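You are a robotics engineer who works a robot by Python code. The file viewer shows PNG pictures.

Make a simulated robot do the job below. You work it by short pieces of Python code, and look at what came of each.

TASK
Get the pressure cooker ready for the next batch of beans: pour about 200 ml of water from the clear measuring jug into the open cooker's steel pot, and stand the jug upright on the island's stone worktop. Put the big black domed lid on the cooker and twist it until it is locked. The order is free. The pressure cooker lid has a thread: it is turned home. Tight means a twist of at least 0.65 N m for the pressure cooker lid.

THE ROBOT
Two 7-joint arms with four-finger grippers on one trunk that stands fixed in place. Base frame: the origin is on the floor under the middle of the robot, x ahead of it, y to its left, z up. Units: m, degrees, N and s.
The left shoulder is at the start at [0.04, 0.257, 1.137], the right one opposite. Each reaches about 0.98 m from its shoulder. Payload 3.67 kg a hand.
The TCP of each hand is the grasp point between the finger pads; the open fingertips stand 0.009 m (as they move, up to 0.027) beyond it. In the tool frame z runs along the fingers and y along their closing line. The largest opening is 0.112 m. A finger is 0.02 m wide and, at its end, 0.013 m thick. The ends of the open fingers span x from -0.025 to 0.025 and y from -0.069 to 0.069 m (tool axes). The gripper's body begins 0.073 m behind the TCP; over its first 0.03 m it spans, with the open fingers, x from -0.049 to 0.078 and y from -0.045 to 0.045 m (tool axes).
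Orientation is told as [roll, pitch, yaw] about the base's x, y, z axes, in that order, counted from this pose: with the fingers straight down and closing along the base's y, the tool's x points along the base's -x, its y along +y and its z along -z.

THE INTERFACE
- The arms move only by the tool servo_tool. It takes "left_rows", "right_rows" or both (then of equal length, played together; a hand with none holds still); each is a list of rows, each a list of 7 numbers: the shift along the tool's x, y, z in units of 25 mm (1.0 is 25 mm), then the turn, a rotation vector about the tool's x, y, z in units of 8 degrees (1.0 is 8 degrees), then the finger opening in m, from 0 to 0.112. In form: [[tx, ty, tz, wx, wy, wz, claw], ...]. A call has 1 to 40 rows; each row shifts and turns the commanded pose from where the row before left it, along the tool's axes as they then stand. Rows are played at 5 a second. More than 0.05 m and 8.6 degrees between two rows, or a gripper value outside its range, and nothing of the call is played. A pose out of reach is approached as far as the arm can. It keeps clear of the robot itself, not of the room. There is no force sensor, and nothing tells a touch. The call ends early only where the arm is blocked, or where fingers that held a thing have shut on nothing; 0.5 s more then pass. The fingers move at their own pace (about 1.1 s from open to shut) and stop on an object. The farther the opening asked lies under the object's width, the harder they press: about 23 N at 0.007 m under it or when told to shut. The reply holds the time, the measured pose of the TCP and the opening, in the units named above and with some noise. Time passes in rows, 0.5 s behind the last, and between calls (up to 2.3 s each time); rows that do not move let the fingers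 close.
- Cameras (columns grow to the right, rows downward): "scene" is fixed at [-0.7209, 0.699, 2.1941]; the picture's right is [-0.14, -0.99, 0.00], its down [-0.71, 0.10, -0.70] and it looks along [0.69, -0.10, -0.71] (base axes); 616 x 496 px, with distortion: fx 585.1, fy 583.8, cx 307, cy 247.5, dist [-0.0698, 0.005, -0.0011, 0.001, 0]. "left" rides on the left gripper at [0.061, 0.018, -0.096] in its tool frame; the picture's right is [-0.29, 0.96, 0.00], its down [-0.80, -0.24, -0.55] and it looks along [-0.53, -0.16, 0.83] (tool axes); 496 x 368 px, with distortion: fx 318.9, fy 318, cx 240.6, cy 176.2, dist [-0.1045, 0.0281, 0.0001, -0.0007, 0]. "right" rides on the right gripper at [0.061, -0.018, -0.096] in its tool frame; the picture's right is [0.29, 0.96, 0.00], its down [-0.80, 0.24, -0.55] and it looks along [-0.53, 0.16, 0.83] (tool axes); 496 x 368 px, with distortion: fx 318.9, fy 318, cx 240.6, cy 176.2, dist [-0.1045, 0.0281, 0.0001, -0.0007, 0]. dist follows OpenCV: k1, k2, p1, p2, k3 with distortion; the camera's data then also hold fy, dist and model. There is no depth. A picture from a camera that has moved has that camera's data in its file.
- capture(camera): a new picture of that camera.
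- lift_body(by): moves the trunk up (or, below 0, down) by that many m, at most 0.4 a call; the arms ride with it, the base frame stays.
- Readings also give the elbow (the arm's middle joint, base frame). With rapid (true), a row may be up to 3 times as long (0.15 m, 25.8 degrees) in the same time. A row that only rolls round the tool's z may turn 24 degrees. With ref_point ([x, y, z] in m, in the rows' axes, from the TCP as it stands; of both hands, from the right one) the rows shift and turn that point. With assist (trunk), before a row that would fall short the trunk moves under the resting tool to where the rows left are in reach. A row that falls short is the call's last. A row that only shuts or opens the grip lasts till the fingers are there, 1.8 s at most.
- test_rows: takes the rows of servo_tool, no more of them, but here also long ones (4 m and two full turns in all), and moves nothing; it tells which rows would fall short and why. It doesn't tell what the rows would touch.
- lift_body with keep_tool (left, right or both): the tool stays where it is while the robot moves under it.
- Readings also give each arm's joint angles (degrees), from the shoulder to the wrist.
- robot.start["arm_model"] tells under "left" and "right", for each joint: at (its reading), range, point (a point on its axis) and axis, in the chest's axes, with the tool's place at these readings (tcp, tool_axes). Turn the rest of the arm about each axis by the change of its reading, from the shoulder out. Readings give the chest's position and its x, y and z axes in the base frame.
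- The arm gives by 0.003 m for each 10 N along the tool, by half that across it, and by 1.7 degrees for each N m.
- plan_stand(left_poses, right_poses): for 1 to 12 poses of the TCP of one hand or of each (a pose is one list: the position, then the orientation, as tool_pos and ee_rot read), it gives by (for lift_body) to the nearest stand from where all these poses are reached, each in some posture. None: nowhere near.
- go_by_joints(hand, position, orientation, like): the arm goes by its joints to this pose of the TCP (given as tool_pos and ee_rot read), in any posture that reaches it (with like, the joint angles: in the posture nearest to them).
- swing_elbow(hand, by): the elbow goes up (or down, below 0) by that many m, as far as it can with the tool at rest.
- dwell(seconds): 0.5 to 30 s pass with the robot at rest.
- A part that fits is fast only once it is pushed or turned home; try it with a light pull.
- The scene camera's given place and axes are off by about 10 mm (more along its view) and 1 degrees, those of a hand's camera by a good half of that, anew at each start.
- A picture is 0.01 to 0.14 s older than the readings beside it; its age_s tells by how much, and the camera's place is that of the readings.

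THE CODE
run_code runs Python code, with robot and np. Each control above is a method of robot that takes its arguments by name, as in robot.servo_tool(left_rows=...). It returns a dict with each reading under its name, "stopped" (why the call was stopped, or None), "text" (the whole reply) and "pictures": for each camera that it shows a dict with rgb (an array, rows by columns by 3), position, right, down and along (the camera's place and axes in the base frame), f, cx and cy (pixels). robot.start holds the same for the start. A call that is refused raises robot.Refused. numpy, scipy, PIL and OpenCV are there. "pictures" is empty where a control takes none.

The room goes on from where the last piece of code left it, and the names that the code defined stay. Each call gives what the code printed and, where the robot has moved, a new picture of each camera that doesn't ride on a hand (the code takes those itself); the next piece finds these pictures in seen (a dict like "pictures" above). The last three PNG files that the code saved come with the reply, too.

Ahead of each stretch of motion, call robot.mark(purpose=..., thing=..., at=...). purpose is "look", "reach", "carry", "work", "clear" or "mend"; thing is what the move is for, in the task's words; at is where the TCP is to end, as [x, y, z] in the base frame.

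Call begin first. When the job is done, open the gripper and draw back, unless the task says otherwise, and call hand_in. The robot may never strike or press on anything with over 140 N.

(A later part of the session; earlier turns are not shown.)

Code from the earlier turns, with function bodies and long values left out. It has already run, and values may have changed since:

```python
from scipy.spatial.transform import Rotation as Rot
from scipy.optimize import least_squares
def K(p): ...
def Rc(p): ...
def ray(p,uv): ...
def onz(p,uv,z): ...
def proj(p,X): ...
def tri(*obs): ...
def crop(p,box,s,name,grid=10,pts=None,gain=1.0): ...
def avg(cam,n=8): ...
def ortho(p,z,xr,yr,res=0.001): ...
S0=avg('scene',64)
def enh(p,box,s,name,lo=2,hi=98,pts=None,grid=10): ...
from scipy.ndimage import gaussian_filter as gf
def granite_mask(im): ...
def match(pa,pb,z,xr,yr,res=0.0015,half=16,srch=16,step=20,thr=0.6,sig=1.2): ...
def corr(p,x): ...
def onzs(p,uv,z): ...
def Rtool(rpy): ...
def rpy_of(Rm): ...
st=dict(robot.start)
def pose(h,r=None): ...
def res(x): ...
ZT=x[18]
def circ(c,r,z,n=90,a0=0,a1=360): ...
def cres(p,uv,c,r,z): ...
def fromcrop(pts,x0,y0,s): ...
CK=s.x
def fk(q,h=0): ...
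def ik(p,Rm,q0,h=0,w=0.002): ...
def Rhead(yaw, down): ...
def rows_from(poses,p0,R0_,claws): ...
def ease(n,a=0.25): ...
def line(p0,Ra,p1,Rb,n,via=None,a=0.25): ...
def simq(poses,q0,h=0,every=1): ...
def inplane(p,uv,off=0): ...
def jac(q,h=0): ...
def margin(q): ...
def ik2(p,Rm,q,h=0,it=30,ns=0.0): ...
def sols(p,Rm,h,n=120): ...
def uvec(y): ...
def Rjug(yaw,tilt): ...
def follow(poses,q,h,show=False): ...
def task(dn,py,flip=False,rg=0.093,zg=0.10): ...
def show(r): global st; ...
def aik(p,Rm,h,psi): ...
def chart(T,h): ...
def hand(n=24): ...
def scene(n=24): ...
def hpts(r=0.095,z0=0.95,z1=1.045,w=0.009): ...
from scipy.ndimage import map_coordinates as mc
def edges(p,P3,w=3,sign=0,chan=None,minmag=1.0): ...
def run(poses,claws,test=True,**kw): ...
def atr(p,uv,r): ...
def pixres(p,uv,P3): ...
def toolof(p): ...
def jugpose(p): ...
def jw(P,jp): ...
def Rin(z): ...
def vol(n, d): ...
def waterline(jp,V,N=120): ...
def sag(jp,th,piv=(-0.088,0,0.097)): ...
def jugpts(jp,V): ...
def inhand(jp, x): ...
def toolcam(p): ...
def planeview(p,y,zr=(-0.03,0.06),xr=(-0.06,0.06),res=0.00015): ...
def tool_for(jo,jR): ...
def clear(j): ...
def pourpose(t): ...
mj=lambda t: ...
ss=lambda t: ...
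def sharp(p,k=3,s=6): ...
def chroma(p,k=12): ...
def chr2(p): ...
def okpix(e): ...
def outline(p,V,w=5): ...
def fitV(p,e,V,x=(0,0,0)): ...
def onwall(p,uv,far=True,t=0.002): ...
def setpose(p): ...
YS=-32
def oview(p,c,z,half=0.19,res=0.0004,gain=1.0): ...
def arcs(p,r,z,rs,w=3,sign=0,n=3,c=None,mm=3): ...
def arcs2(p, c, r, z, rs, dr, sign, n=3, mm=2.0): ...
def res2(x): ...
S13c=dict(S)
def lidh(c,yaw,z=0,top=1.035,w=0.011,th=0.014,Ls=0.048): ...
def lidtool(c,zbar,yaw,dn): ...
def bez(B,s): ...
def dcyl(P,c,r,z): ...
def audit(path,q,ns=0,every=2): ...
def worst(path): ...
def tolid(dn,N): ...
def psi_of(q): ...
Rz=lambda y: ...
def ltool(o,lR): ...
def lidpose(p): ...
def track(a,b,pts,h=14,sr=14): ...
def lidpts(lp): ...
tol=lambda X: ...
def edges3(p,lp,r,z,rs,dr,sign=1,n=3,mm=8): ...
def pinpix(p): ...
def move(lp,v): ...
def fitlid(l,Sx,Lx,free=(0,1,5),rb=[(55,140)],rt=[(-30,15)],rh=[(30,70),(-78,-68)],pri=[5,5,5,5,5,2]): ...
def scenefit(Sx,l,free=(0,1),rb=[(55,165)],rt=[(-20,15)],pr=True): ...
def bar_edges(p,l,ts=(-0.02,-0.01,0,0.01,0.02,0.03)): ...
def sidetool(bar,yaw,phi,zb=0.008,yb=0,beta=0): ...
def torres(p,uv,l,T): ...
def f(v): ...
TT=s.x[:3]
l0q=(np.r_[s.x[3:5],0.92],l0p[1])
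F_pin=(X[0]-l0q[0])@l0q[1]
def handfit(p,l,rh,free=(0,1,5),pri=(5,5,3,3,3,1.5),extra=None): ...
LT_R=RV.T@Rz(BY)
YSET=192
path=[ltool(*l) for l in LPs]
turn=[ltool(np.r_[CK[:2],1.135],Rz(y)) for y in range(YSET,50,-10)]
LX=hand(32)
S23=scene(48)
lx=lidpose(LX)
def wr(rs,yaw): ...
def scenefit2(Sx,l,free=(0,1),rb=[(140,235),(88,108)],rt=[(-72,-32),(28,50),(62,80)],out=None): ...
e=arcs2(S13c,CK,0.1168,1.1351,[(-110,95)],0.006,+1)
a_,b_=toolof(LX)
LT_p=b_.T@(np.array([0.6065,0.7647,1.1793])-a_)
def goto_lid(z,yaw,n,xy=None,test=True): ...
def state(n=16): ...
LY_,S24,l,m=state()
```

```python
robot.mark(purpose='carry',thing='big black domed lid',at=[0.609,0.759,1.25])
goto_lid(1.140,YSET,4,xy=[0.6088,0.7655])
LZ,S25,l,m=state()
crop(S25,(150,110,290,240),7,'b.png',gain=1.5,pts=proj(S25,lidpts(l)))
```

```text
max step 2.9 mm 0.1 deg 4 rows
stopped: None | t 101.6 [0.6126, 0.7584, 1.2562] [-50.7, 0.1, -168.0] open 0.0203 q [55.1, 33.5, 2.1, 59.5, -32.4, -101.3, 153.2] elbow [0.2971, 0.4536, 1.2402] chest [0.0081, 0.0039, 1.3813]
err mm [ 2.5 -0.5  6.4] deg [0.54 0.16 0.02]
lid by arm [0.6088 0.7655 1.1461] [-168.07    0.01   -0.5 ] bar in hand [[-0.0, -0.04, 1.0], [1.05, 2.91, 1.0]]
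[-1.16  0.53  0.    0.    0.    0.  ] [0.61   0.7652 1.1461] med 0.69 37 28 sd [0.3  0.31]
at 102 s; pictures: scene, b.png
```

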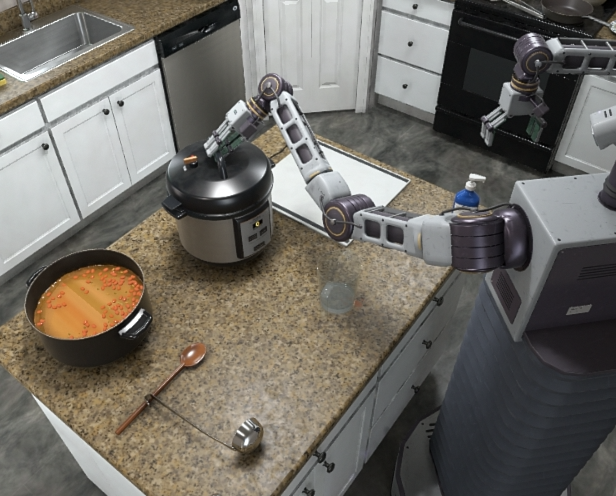

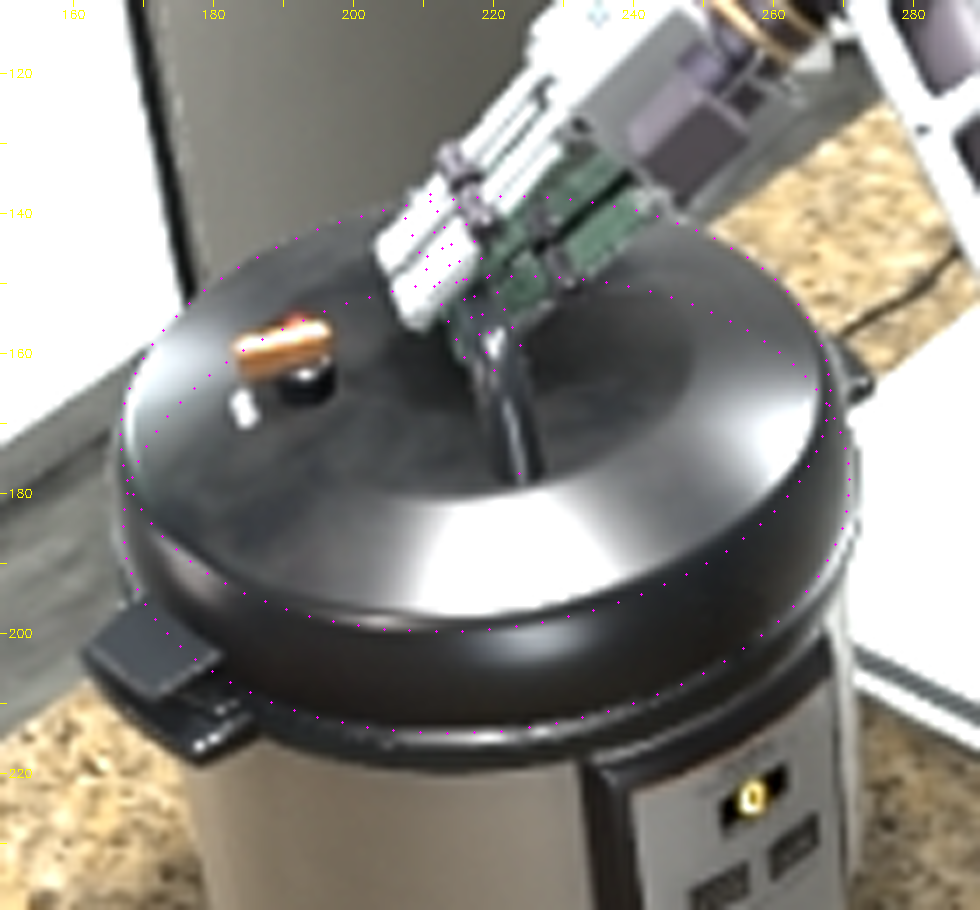

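```python
def turnrows(degs,dz=0.0,claw=0.0):
    rows=[];tot=sum(abs(d) for d in degs)
    for d in degs:
        w=-LT_R[:,2]*d;Rm=Rot.from_rotvec(np.radians(w)).as_matrix();t=LT_p-Rm@LT_p+LT_R[:,2]*dz*abs(d)/tot
        rows.append([float(v) for v in np.r_[t/0.025,w/8,claw]])
    return rows
def yaw_of(l): return Rot.from_matrix(l[1]).as_euler('ZYX',degrees=True)[0]%360
Y0=yaw_of(l);CMD=0;log=[]
def twist(degs,dz=0.0):
    global CMD
    r=robot.servo_tool(left_rows=turnrows(degs,dz));CMD+=sum(degs);st.update(r)
    Lx=hand(12);Sx=scene(12);l=lidpose(Lx);turned=Y0-yaw_of(l);ck=track(S25,Sx,[(256,237)],h=10,sr=10)[0];bh=track(LZ,Lx,[(255,250)],h=12,sr=12)[0]
    print('cmd %.1f turned %.2f lag %.2f'%(CMD,turned,CMD-turned),l[0],Rot.from_matrix(l[1]).as_euler('ZYX',degrees=True)[1:].round(2),'open',r['left_opening'],'panel',ck,'bar',bh,r['stopped'],'t',r['clock'],'el',r['left_elbow'])
    log.append((CMD,turned,l,Lx,Sx,r));return CMD-turned,r,ck,bh,l
robot.mark(purpose='work',thing='big black domed lid',at=[0.606,0.762,1.255])
twist([2,4,4,4,2])
crop(log[-1][4],(150,110,300,270),6,'b.png',gain=1.5,pts=proj(S25,lidpts(log[-1][2])))
```

```text
cmd 16.0 turned 15.74 lag 0.26 [0.6103 0.7658 1.1463] [ 0.14 -0.35] open 0.0203 panel [-0.03  0.01  1.  ] bar [ 0.88 -6.53  0.89] None t 102.9 el [0.2646, 0.4633, 1.2031]
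at 103 s; pictures: scene, b.png
```

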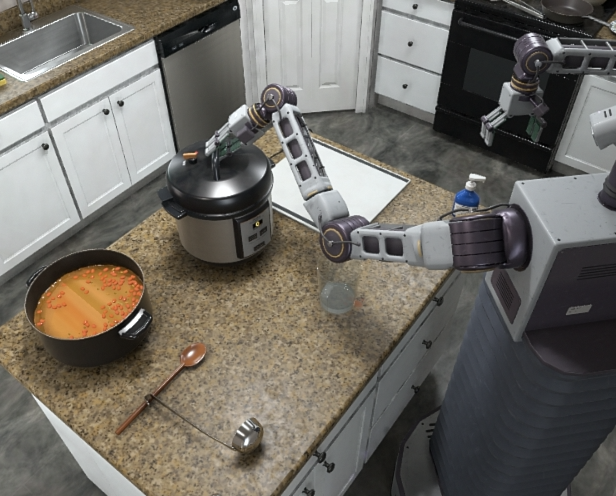

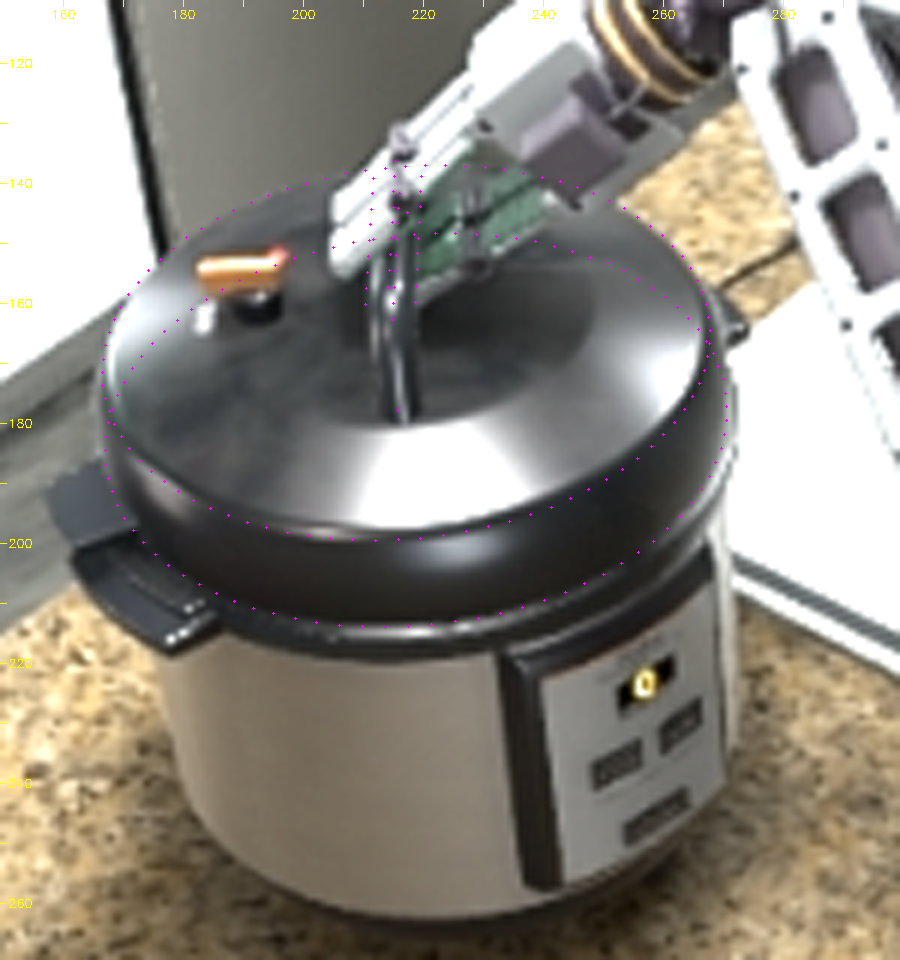

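```python
def baredge(p):
    g=p['rgb'].astype(float);d=g[...,1]-(g[...,0]+g[...,2])/2;o=[]
    for y,x0,x1 in((115,160,200),(190,195,225)):
        s=gf(d[y-3:y+4,x0:x1].mean(0),1.0,order=1);o.append(x0+int(s.argmin()))
    return o
print(baredge(LZ),baredge(log[-1][3]))
robot.mark(purpose='work',thing='big black domed lid',at=[0.604,0.765,1.255])
for k in range(5):
    lag,r,ck,bh,l=twist([3,4,3]);print(baredge(log[-1][3]))
    if lag>0.9 or r['left_opening']>0.0208 or abs(ck[0])>0.3 or r['stopped'] or max(abs(np.array(baredge(log[-1][3]))-baredge(LZ)))>4: break
crop(log[-1][3],(0,0,496,368),2,'a.png',grid=20,gain=1.3,pts=proj(log[-1][3],lidpts(l)))
crop(log[-1][4],(150,110,300,270),6,'b.png',gain=1.5,pts=proj(S25,lidpts(l)))
```

```text
[175, 214] [182, 213]
cmd 26.0 turned 25.31 lag 0.69 [0.6119 0.7663 1.1465] [ 0.53 -0.63] open 0.0203 panel [-0.03  0.03  1.  ] bar [ 2.08 -9.14  0.79] None t 104.0 el [0.2412, 0.4714, 1.1906]
[181, 213]
at 104 s; pictures: scene, a.png, b.png
```

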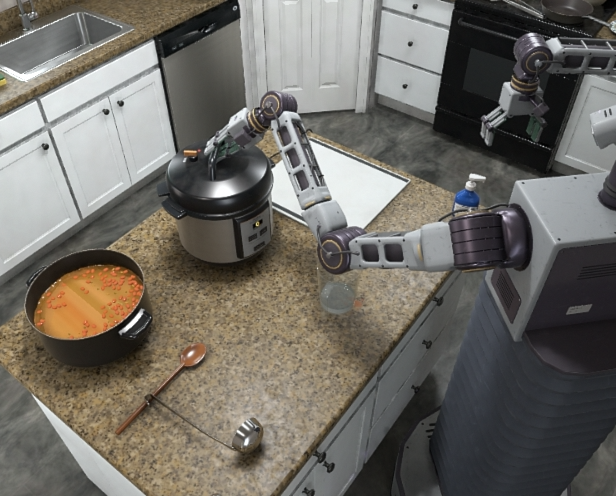

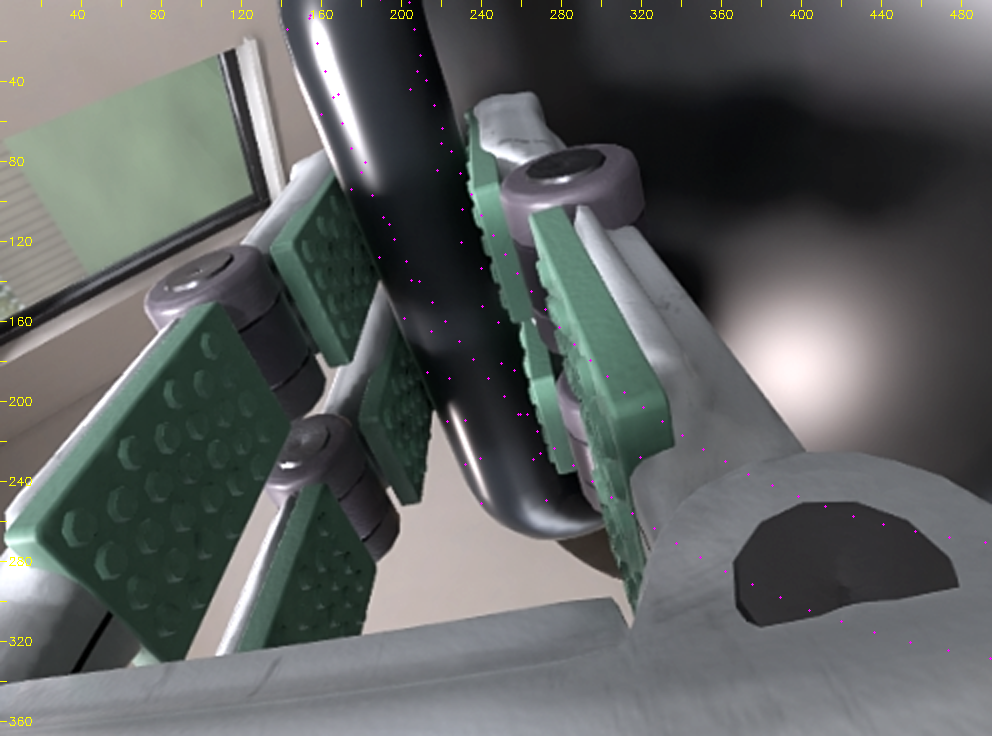

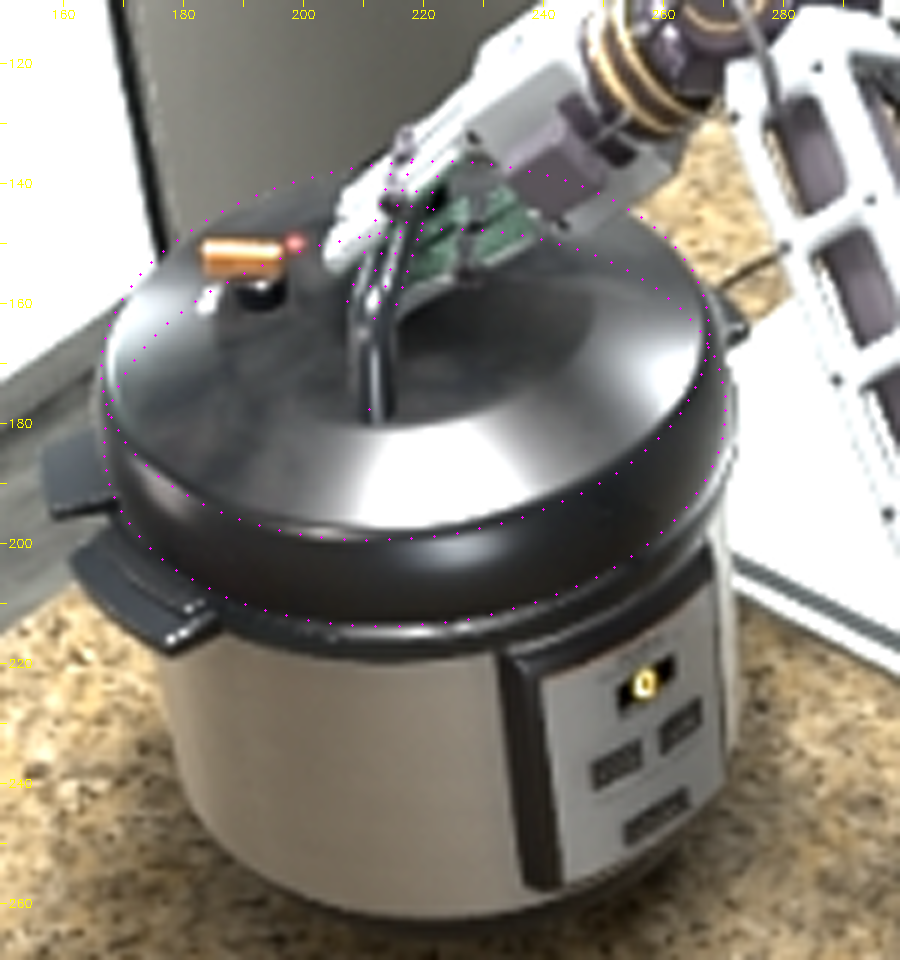

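```python
def baredge(p):
    g=np.log(p['rgb'].astype(float).mean(2)+10);o=[]
    for y,x0,x1 in((35,136,152),(228,215,238)):
        s=np.mean([gf(g[y+k,x0+int(round(k*.4)):x1+int(round(k*.4))],0.8,order=1) for k in(-2,0,2)],0);k=1+s[1:-1].argmin();o.append(round(x0+k+.5*(s[k-1]-s[k+1])/(s[k-1]-2*s[k]+s[k+1]),1))
    return np.array(o)
def pinang(Sx,l):
    uv=proj(Sx,jw(F_pin,(np.r_[CK[:2],1.146],Rz(yaw_of(l)))))[0];x0,y0=int(uv[0])-4,int(uv[1])-4;a=Sx['rgb'][y0:y0+10,x0:x0+10].astype(float);w=np.clip(a[...,0]-a[...,1]-abs(a[...,1]-a[...,2])*1.5-10,0,None)
    if w.sum()<20: return None
    yy,xx=np.mgrid[:10,:10];X=onz(Sx,(x0+(w*xx).sum()/w.sum(),y0+(w*yy).sum()/w.sum()),1.146+F_pin[2]);return round((np.degrees(np.arctan2(X[1]-CK[1],X[0]-CK[0])-np.arctan2(F_pin[1],F_pin[0])))%360,1)
print(baredge(LX),baredge(LZ),[baredge(k[3]) for k in log])
lag,r,ck,bh,l=twist([2.5,3,2.5]);print(baredge(log[-1][3]),[(round(yaw_of(k[2]),1),pinang(k[4],k[2])) for k in log])
for k in log: scenefit2(k[4],(np.r_[CK[:2],1.146],Rz(0)),rb=[(150,235)],rt=[(28,50),(62,80)])
crop(log[-1][3],(0,0,496,368),2,'a.png',grid=20,gain=1.3,pts=proj(log[-1][3],lidpts(l)))
```

```text
[147.3 227.9] [147.2 227.8] [array([149.2, 235.4]), array([149.2, 236.2])]
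cmd 34.0 turned 32.78 lag 1.22 [0.6119 0.766  1.1461] [ 0.78 -0.47] open 0.0203 panel [-0.02  0.03  1.  ] bar [ 2.98 -9.69  0.67] None t 104.8 el [0.2262, 0.476, 1.1784]
[148.7 227.3] [(np.float64(176.2), np.float64(171.5)), (np.float64(166.6), np.float64(164.2)), (np.float64(159.2), np.float64(157.7))]
[ 1.91 -0.59  0.    0.    0.    0.  ] [0.6106 0.7646 1.146 ] med 0.51 27 14 sd [0.31 0.59]
[ 1.87 -0.39  0.    0.    0.    0.  ] [0.6106 0.7648 1.146 ] med 0.53 28 12 sd [0.31 0.56]
[ 1.79 -0.34  0.    0.    0.    0.  ] [0.6105 0.7649 1.146 ] med 0.49 27 14 sd [0.31 0.57]
at 105 s; pictures: scene, a.png
```

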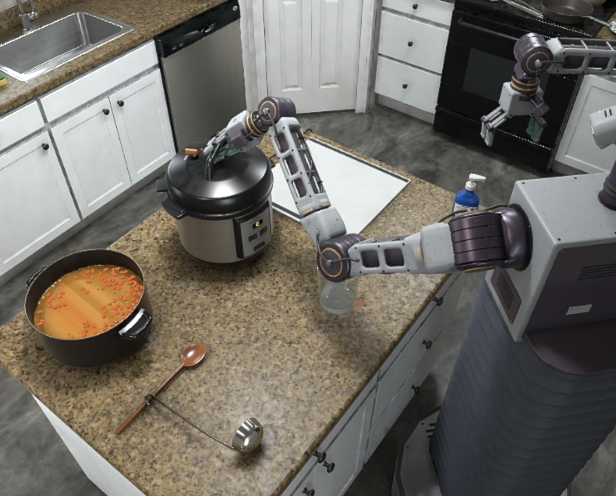

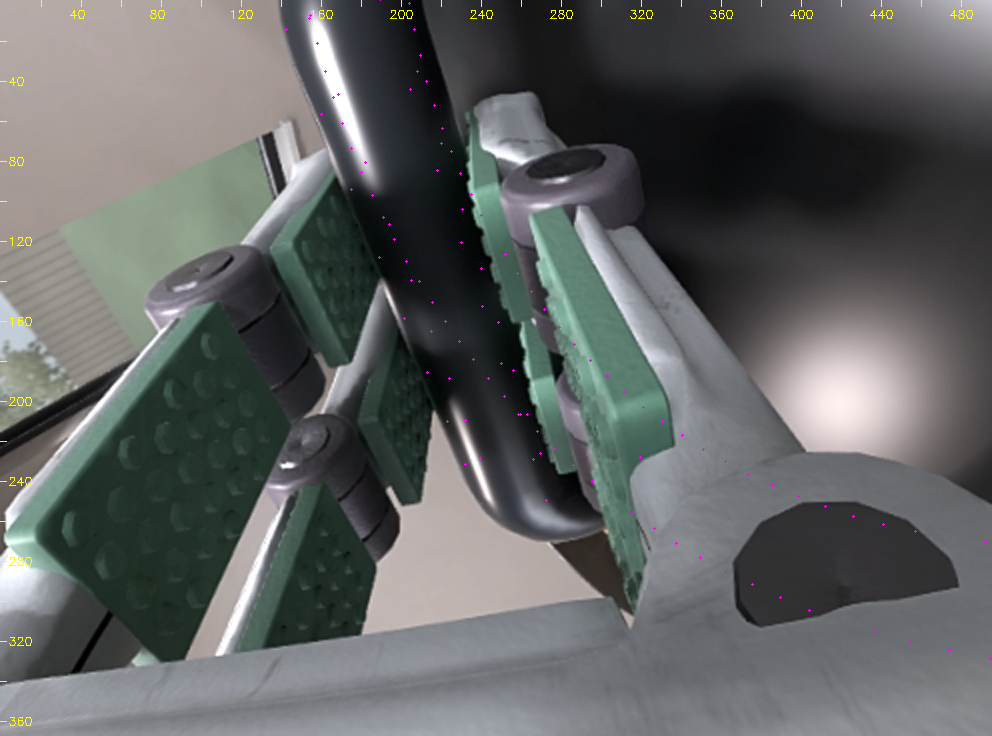

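```python
def barend(p):
    g=np.log(p['rgb'].astype(float).mean(2)+10);o=[]
    for x in (262,268):
        s=gf(g[255:290,x],0.8,order=1);k=1+s[1:-1].argmax();o.append(round(255+k+.5*(s[k-1]-s[k+1])/(s[k-1]-2*s[k]+s[k+1]),1))
    return np.array(o)
lag,r,ck,bh,l=twist([3,3]);print(baredge(log[-1][3]),barend(LZ),[barend(k[3]) for k in log],[(round(float(yaw_of(k[2])),1),float(pinang(k[4],k[2]))) for k in log])
crop(log[-1][3],(0,0,496,368),2,'a.png',grid=20,gain=1.3,pts=proj(log[-1][3],lidpts(l)))
crop(log[-1][4],(150,110,300,270),6,'b.png',gain=1.5)
```

```text
cmd 40.0 turned 38.09 lag 1.91 [0.6129 0.7652 1.147 ] [ 0.95 -0.34] open 0.0207 panel [-0.03  0.03  0.99] bar [-3.61 12.88  0.6 ] None t 105.5 el [0.2156, 0.4778, 1.1729]
[147.8 227.7] [258.9 262.6] [array([266.2, 268.2]), array([266.9, 268.8]), array([267.7, 269.7]), array([268.1, 270.3])] [(176.2, 171.5), (166.6, 164.2), (159.2, 157.7), (153.8, 153.5)]
at 106 s; pictures: scene, a.png, b.png
```

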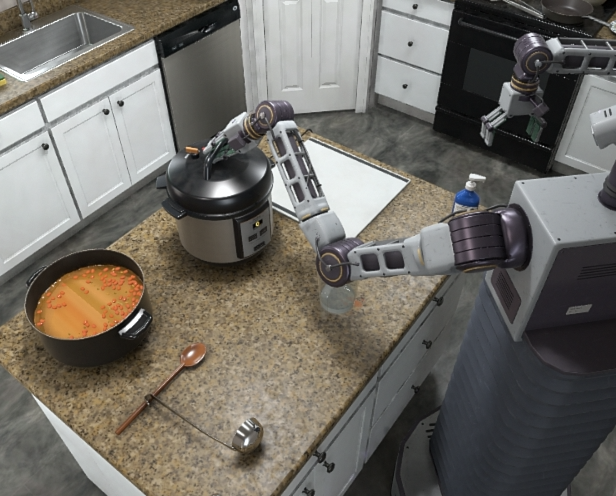

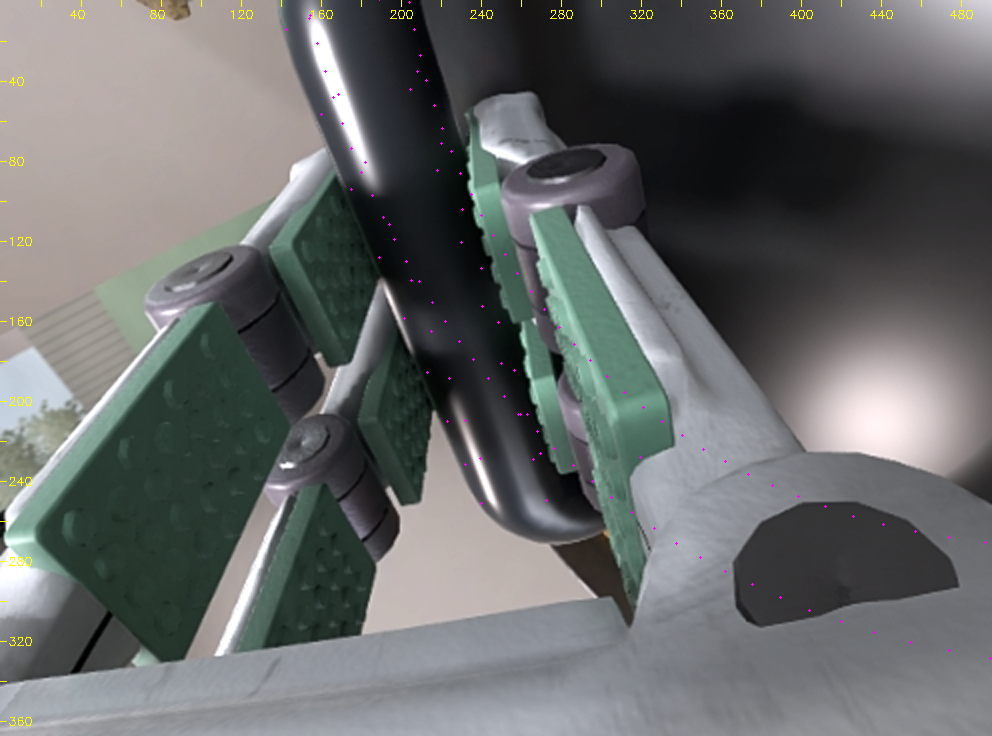

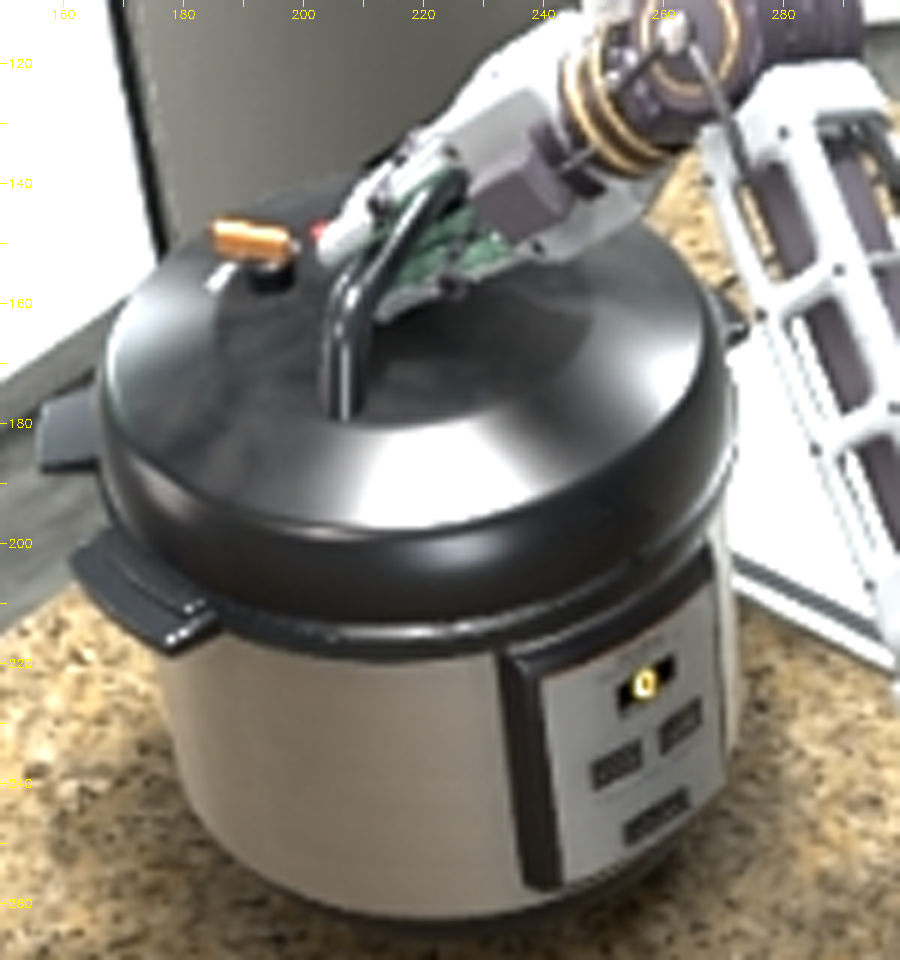

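```python
def tabang(Sx,a0):
    g=Sx['rgb'].astype(float).mean(2)-S25['rgb'].astype(float).mean(2);aa=np.arange(a0-18,a0+18,0.2)
    pr=np.mean([mc(g,proj(Sx,circ(CK,r_,1.15,len(aa),aa[0],aa[-1])).T[::-1],order=1) for r_ in(0.164,0.168,0.172)],0);d=gf(pr,3,order=1);return round(aa[d.argmin()],1),round(aa[d.argmax()],1)
lag,r,ck,bh,l=twist([2.5,2.5]);print(baredge(log[-1][3]),barend(log[-1][3]))
for k in log[2:]: print(k[0],round(k[1],1),tabang(k[4],122-k[1]))
crop(log[-1][3],(0,0,496,368),2,'a.png',grid=20,gain=1.3,pts=proj(log[-1][3],lidpts(l)))
crop(log[-1][4],(150,110,300,270),6,'b.png',gain=1.5)
```

```text
cmd 45.0 turned 42.86 lag 2.14 [0.6118 0.7635 1.1464] [ 1.5  -0.46] open 0.0231 panel [-0.04  0.03  0.99] bar [11.02 -4.99  0.7 ] None t 106.5 el [0.2078, 0.4856, 1.1703]
[144.  230.3] [270.3 272.8]
34.0 32.8 (np.float64(98.6), np.float64(101.2))
40.0 38.1 (np.float64(93.5), np.float64(96.5))
45.0 42.9 (np.float64(93.5), np.float64(96.1))
at 106 s; pictures: scene, a.png, b.png
```

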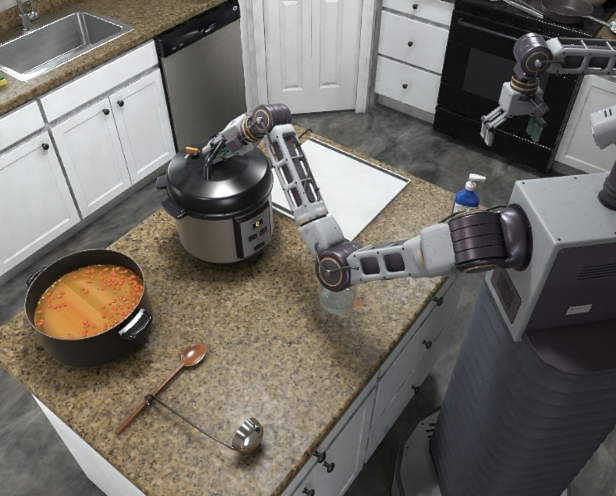

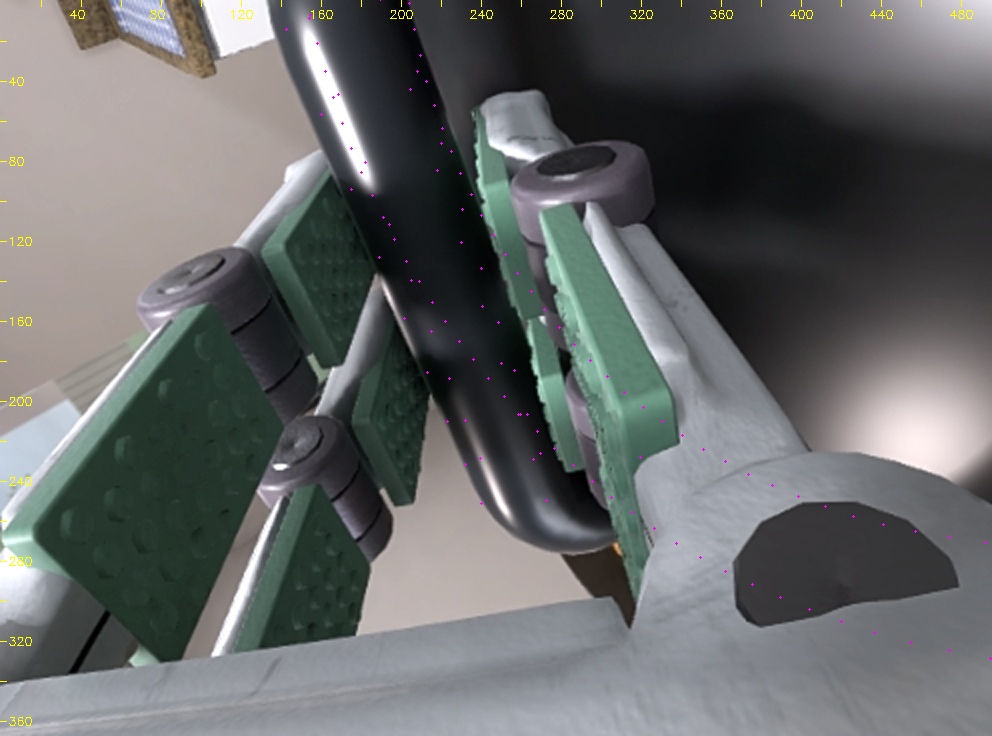

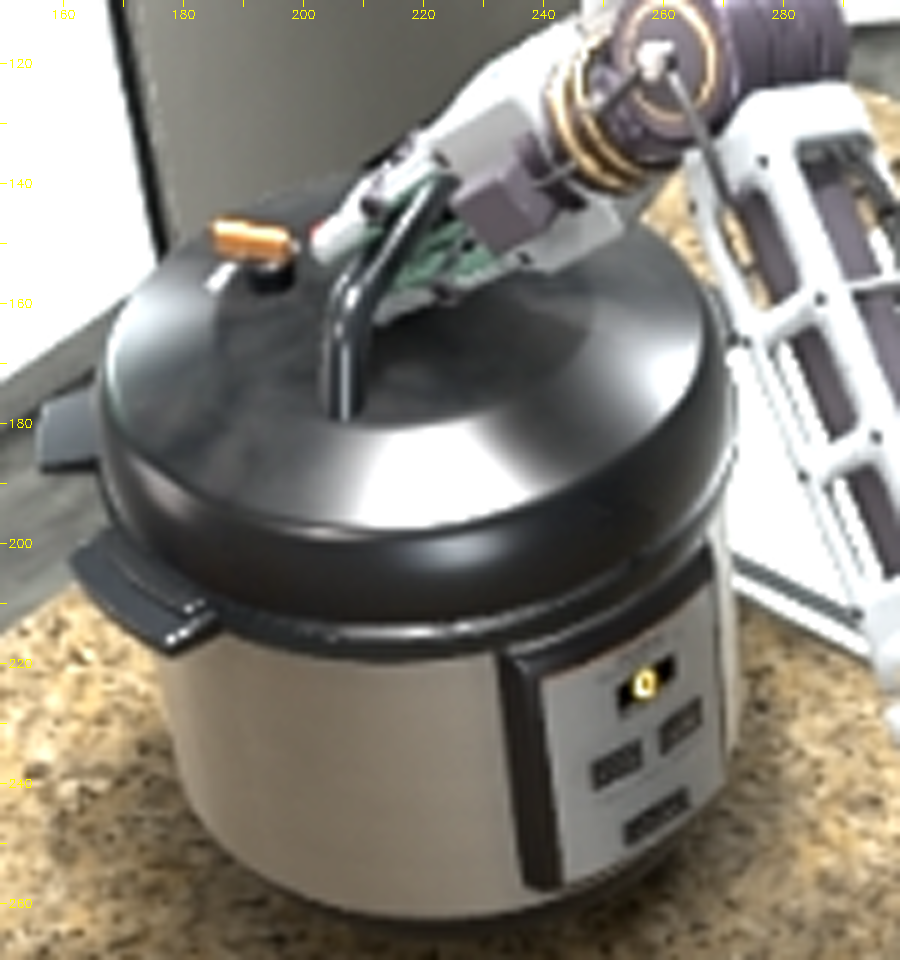

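```python
robot.mark(purpose='work',thing='big black domed lid',at=[0.608,0.760,1.262])
Sb=log[-1][4]
lag,r,ck,bh,l=twist([0.4,0.4,0.4,0.4],dz=0.014);print(baredge(log[-1][3]),barend(log[-1][3]),tabang(log[-1][4],80))
Sa=log[-1][4];print('lid features moved (px)',track(Sb,Sa,[(191,151),(207,176),(163,182),(215,200)],h=6,sr=5).tolist())
crop(log[-1][3],(0,0,496,368),2,'a.png',grid=20,gain=1.3)
crop(Sa,(150,110,300,270),6,'b.png',gain=1.5)
```

```text
cmd 46.6 turned 44.78 lag 1.82 [0.6127 0.7639 1.1467] [1.76 0.64] open 0.0241 panel [-0.04  0.02  0.99] bar [ 11.22 -10.55   0.71] None t 107.5 el [0.2065, 0.4817, 1.1688]
[143.7 232.4] [270.  272.6] (np.float64(93.4), np.float64(96.6))
lid features moved (px) [[-0.0, 0.02, 1.0], [0.02, 0.05, 1.0], [0.13, -0.09, 1.0], [-0.05, -0.03, 1.0]]
at 107 s; pictures: scene, a.png, b.png
```

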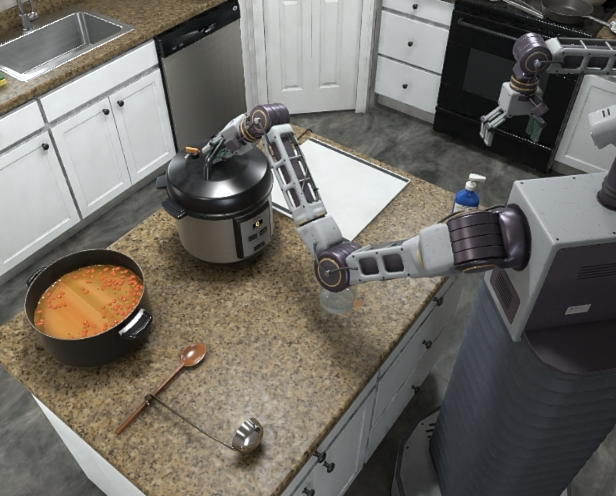

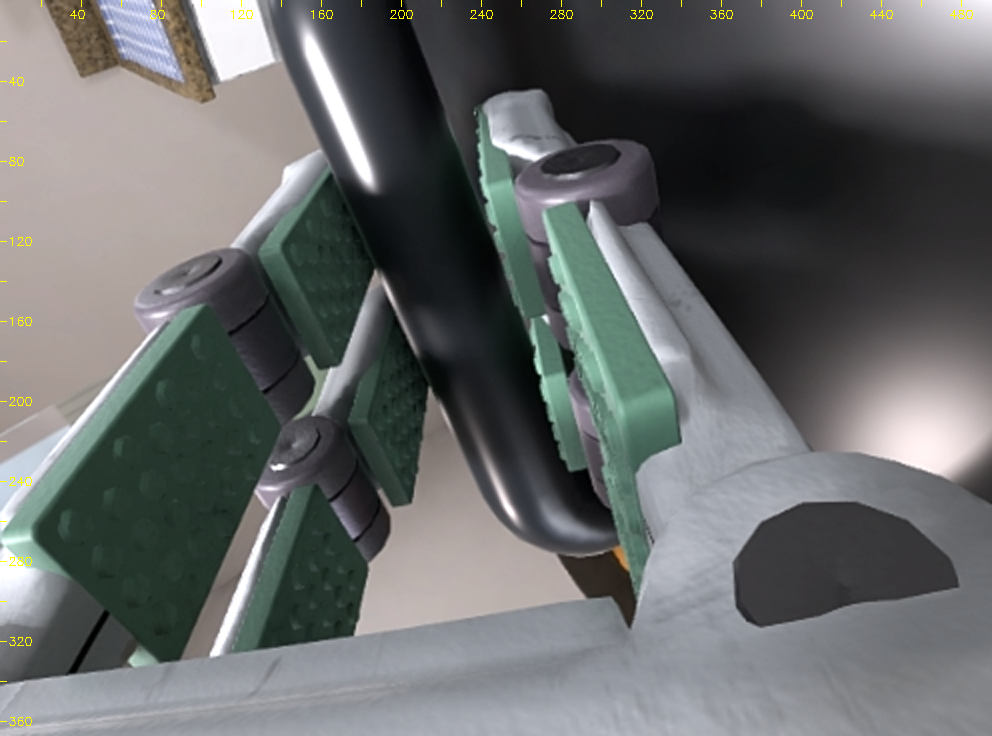

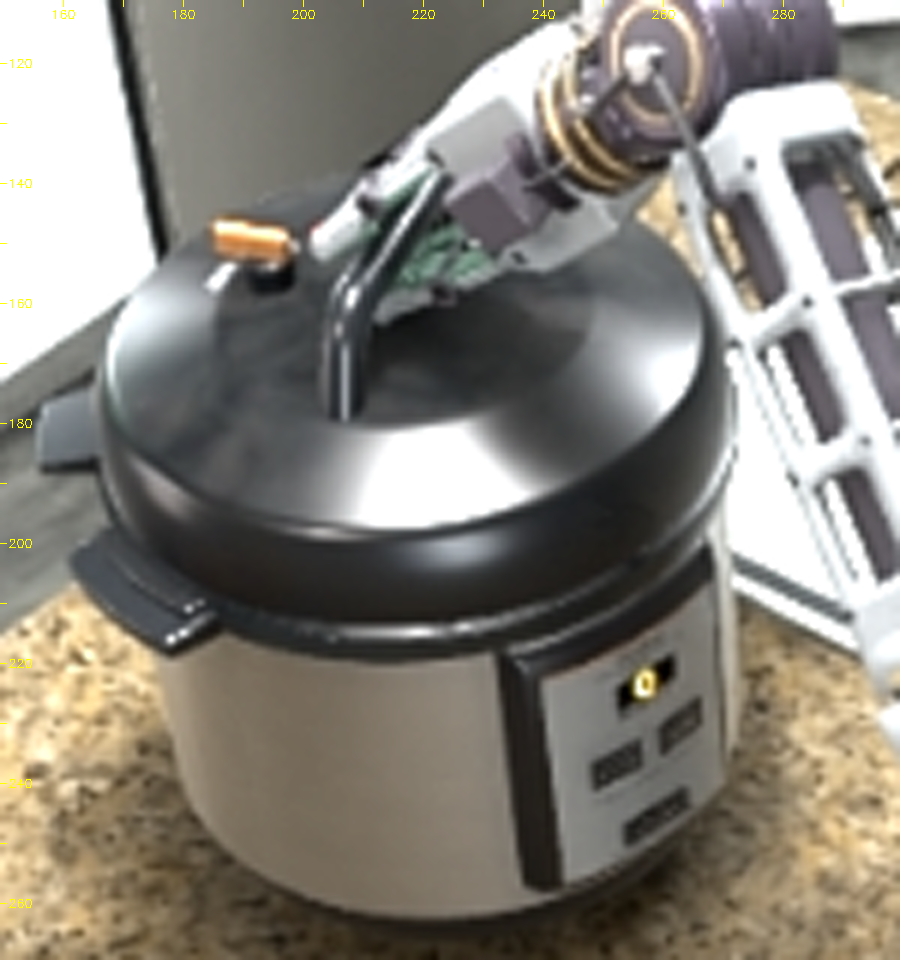

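```python
setpose(log[-1][3]);p0,R0_=pose('left');yb=yaw_of(log[-1][2]);dn=np.array([0,0,-0.007])
path=[(p0+dn*0.6,R0_),(p0+dn,R0_),(p0+dn-R0_[:,2]*0.001,R0_)];cl=[0.026,0.031,0.031]
for s_ in ease(11,0.4):
    d_=0.001+0.13*s_;path.append((p0+dn-R0_[:,2]*d_+[0,0,0.03*ss((d_-0.04)/0.09)],R0_));cl.append(0.031 if d_<0.008 else 0.036 if d_<0.04 else min(0.09,0.036+(d_-0.04)*0.7))
w=worst(path[::3]+path[-1:]);print(w);assert w.min()>0.01
robot.mark(purpose='clear',thing='big black domed lid',at=path[-1][0].round(3).tolist())
r=run(path,cl)
LE2=hand(16);SE=scene(48);print('yaw spring-back',yb-yaw_of(lidpose(LE2)),np.degrees(Rot.from_matrix(R0_.T@toolof(LE2)[1]).as_rotvec()))
print('lid features moved (px)',track(Sa,SE,[(191,151),(207,176),(163,182),(215,200)],h=6,sr=5).tolist())
print('others',track(S0,SE,[(256,237),(346,238),(405,181),(140,322),(195,354),(248,434),(470,183)],h=7,sr=6).tolist())
crop(SE,(0,0,616,496),2,'a.png',grid=0)
crop(SE,(140,110,420,330),4,'b.png',gain=1.2)
crop(SE,(290,240,380,330),10,'c.png',pts=proj(SE,jugpts((np.array([0.314,0.472,ZT]),Rjug(YS,0)),125)))
```

```text
[0.034 0.032 0.029 0.038 0.047 0.047]
max step 26.9 mm 0.0 deg 14 rows
stopped: None | t 111.3 [0.548, 0.6762, 1.3721] [-50.1, 0.1, 145.7] open 0.09 q [36.1, 40.8, 17.1, 105.0, 1.0, -106.8, 115.2] elbow [0.2189, 0.4899, 1.1897] chest [0.0063, 0.0028, 1.3807]
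err mm [-2.4 -2.8  7.6] deg [ 1.5   1.17 -1.42]
yaw spring-back 1.5164077365492972 [ 0.5425 -0.0059  2.3572]
lid features moved (px) [[0.04, 0.01, 1.0], [0.02, 0.03, 1.0], [0.12, -0.07, 1.0], [-0.02, -0.02, 1.0]]
others [[0.04, 0.03, 1.0], [6.2, -4.99, 0.68], [0.01, 0.01, 1.0], [-0.01, -0.0, 1.0], [-0.01, -0.02, 1.0], [-0.02, 0.03, 0.99], [0.03, -0.02, 1.0]]
at 111 s; pictures: scene, a.png, b.png, c.png
```

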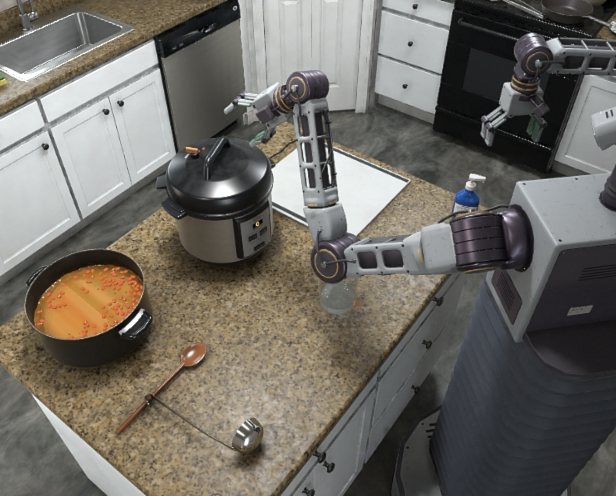

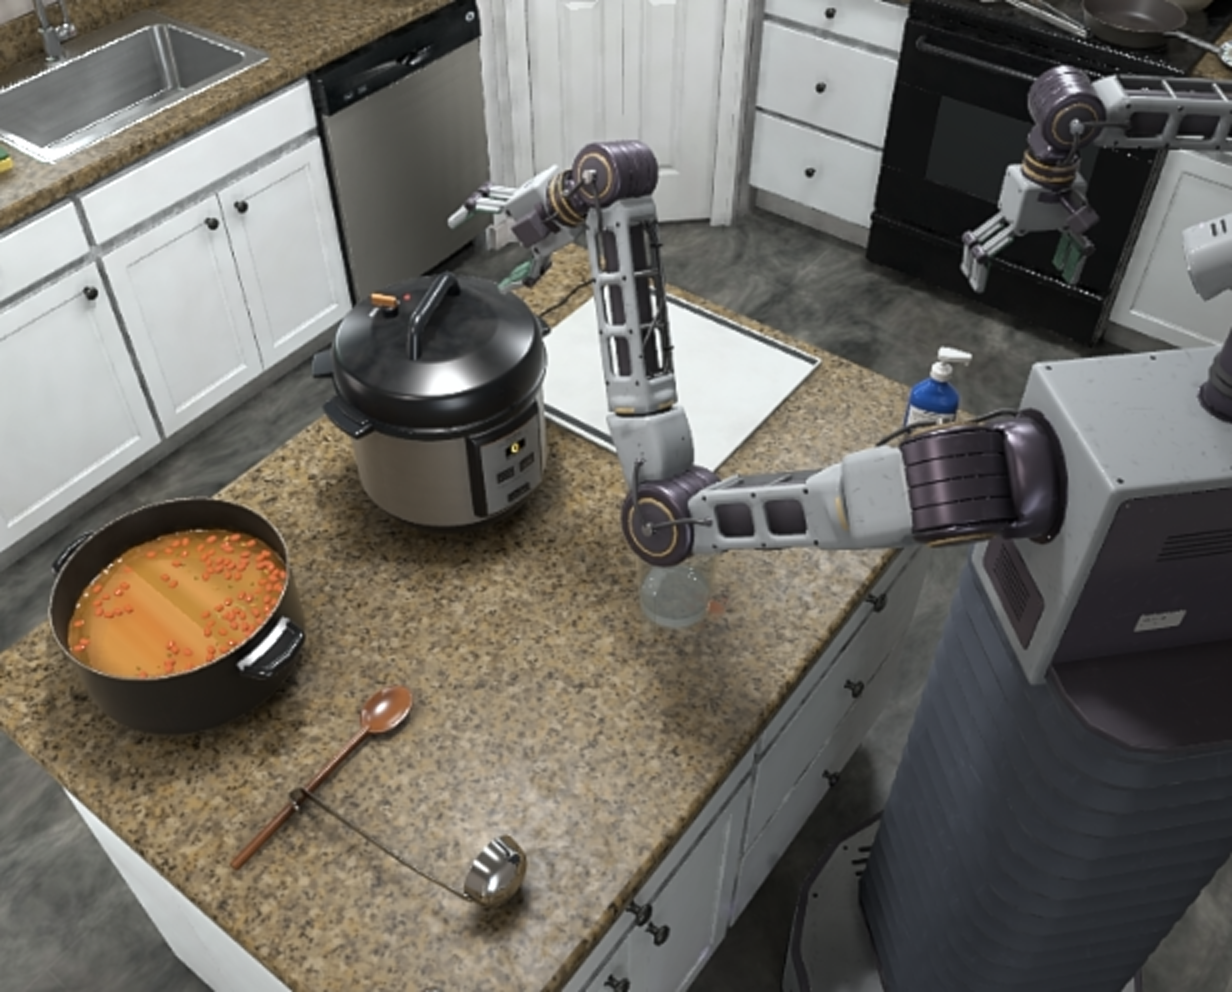

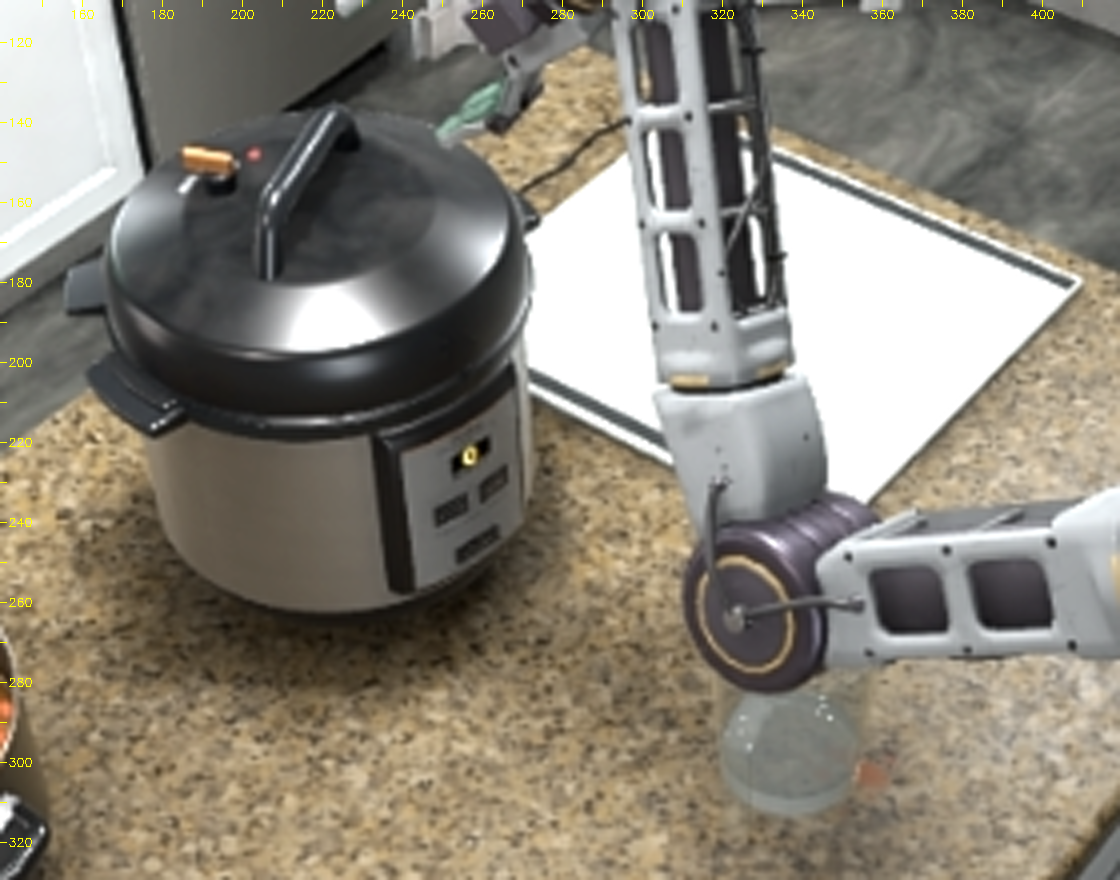

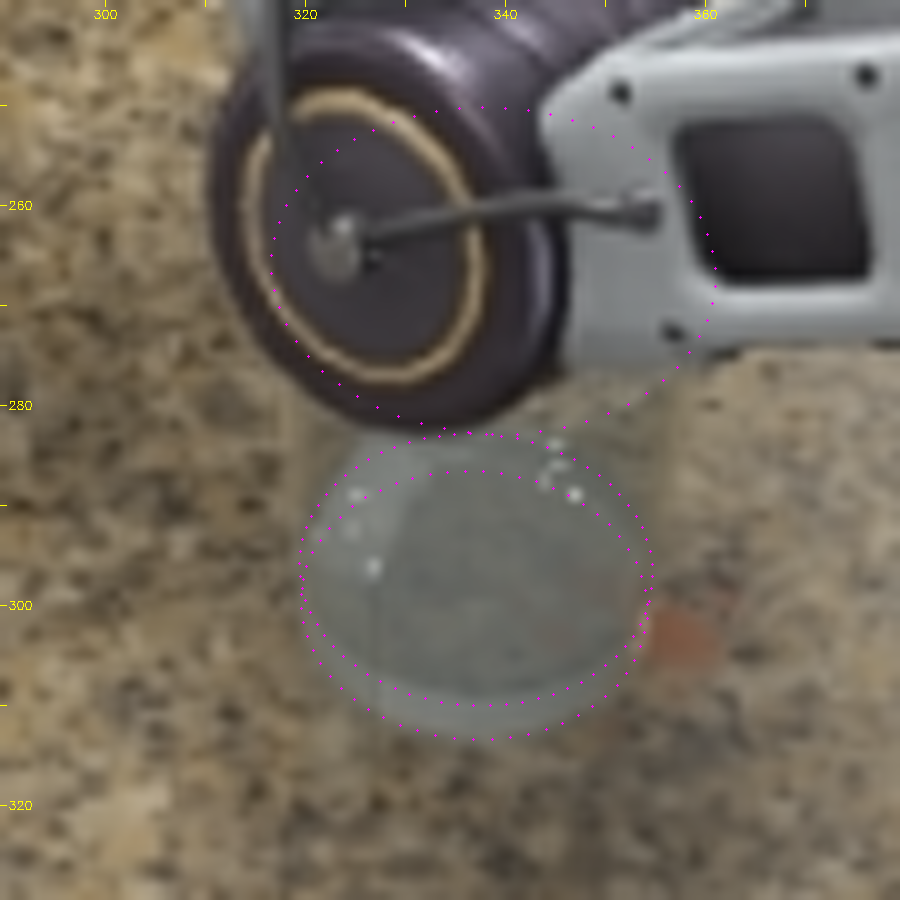

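Request:
hand_in()

```text
Handed in.
```

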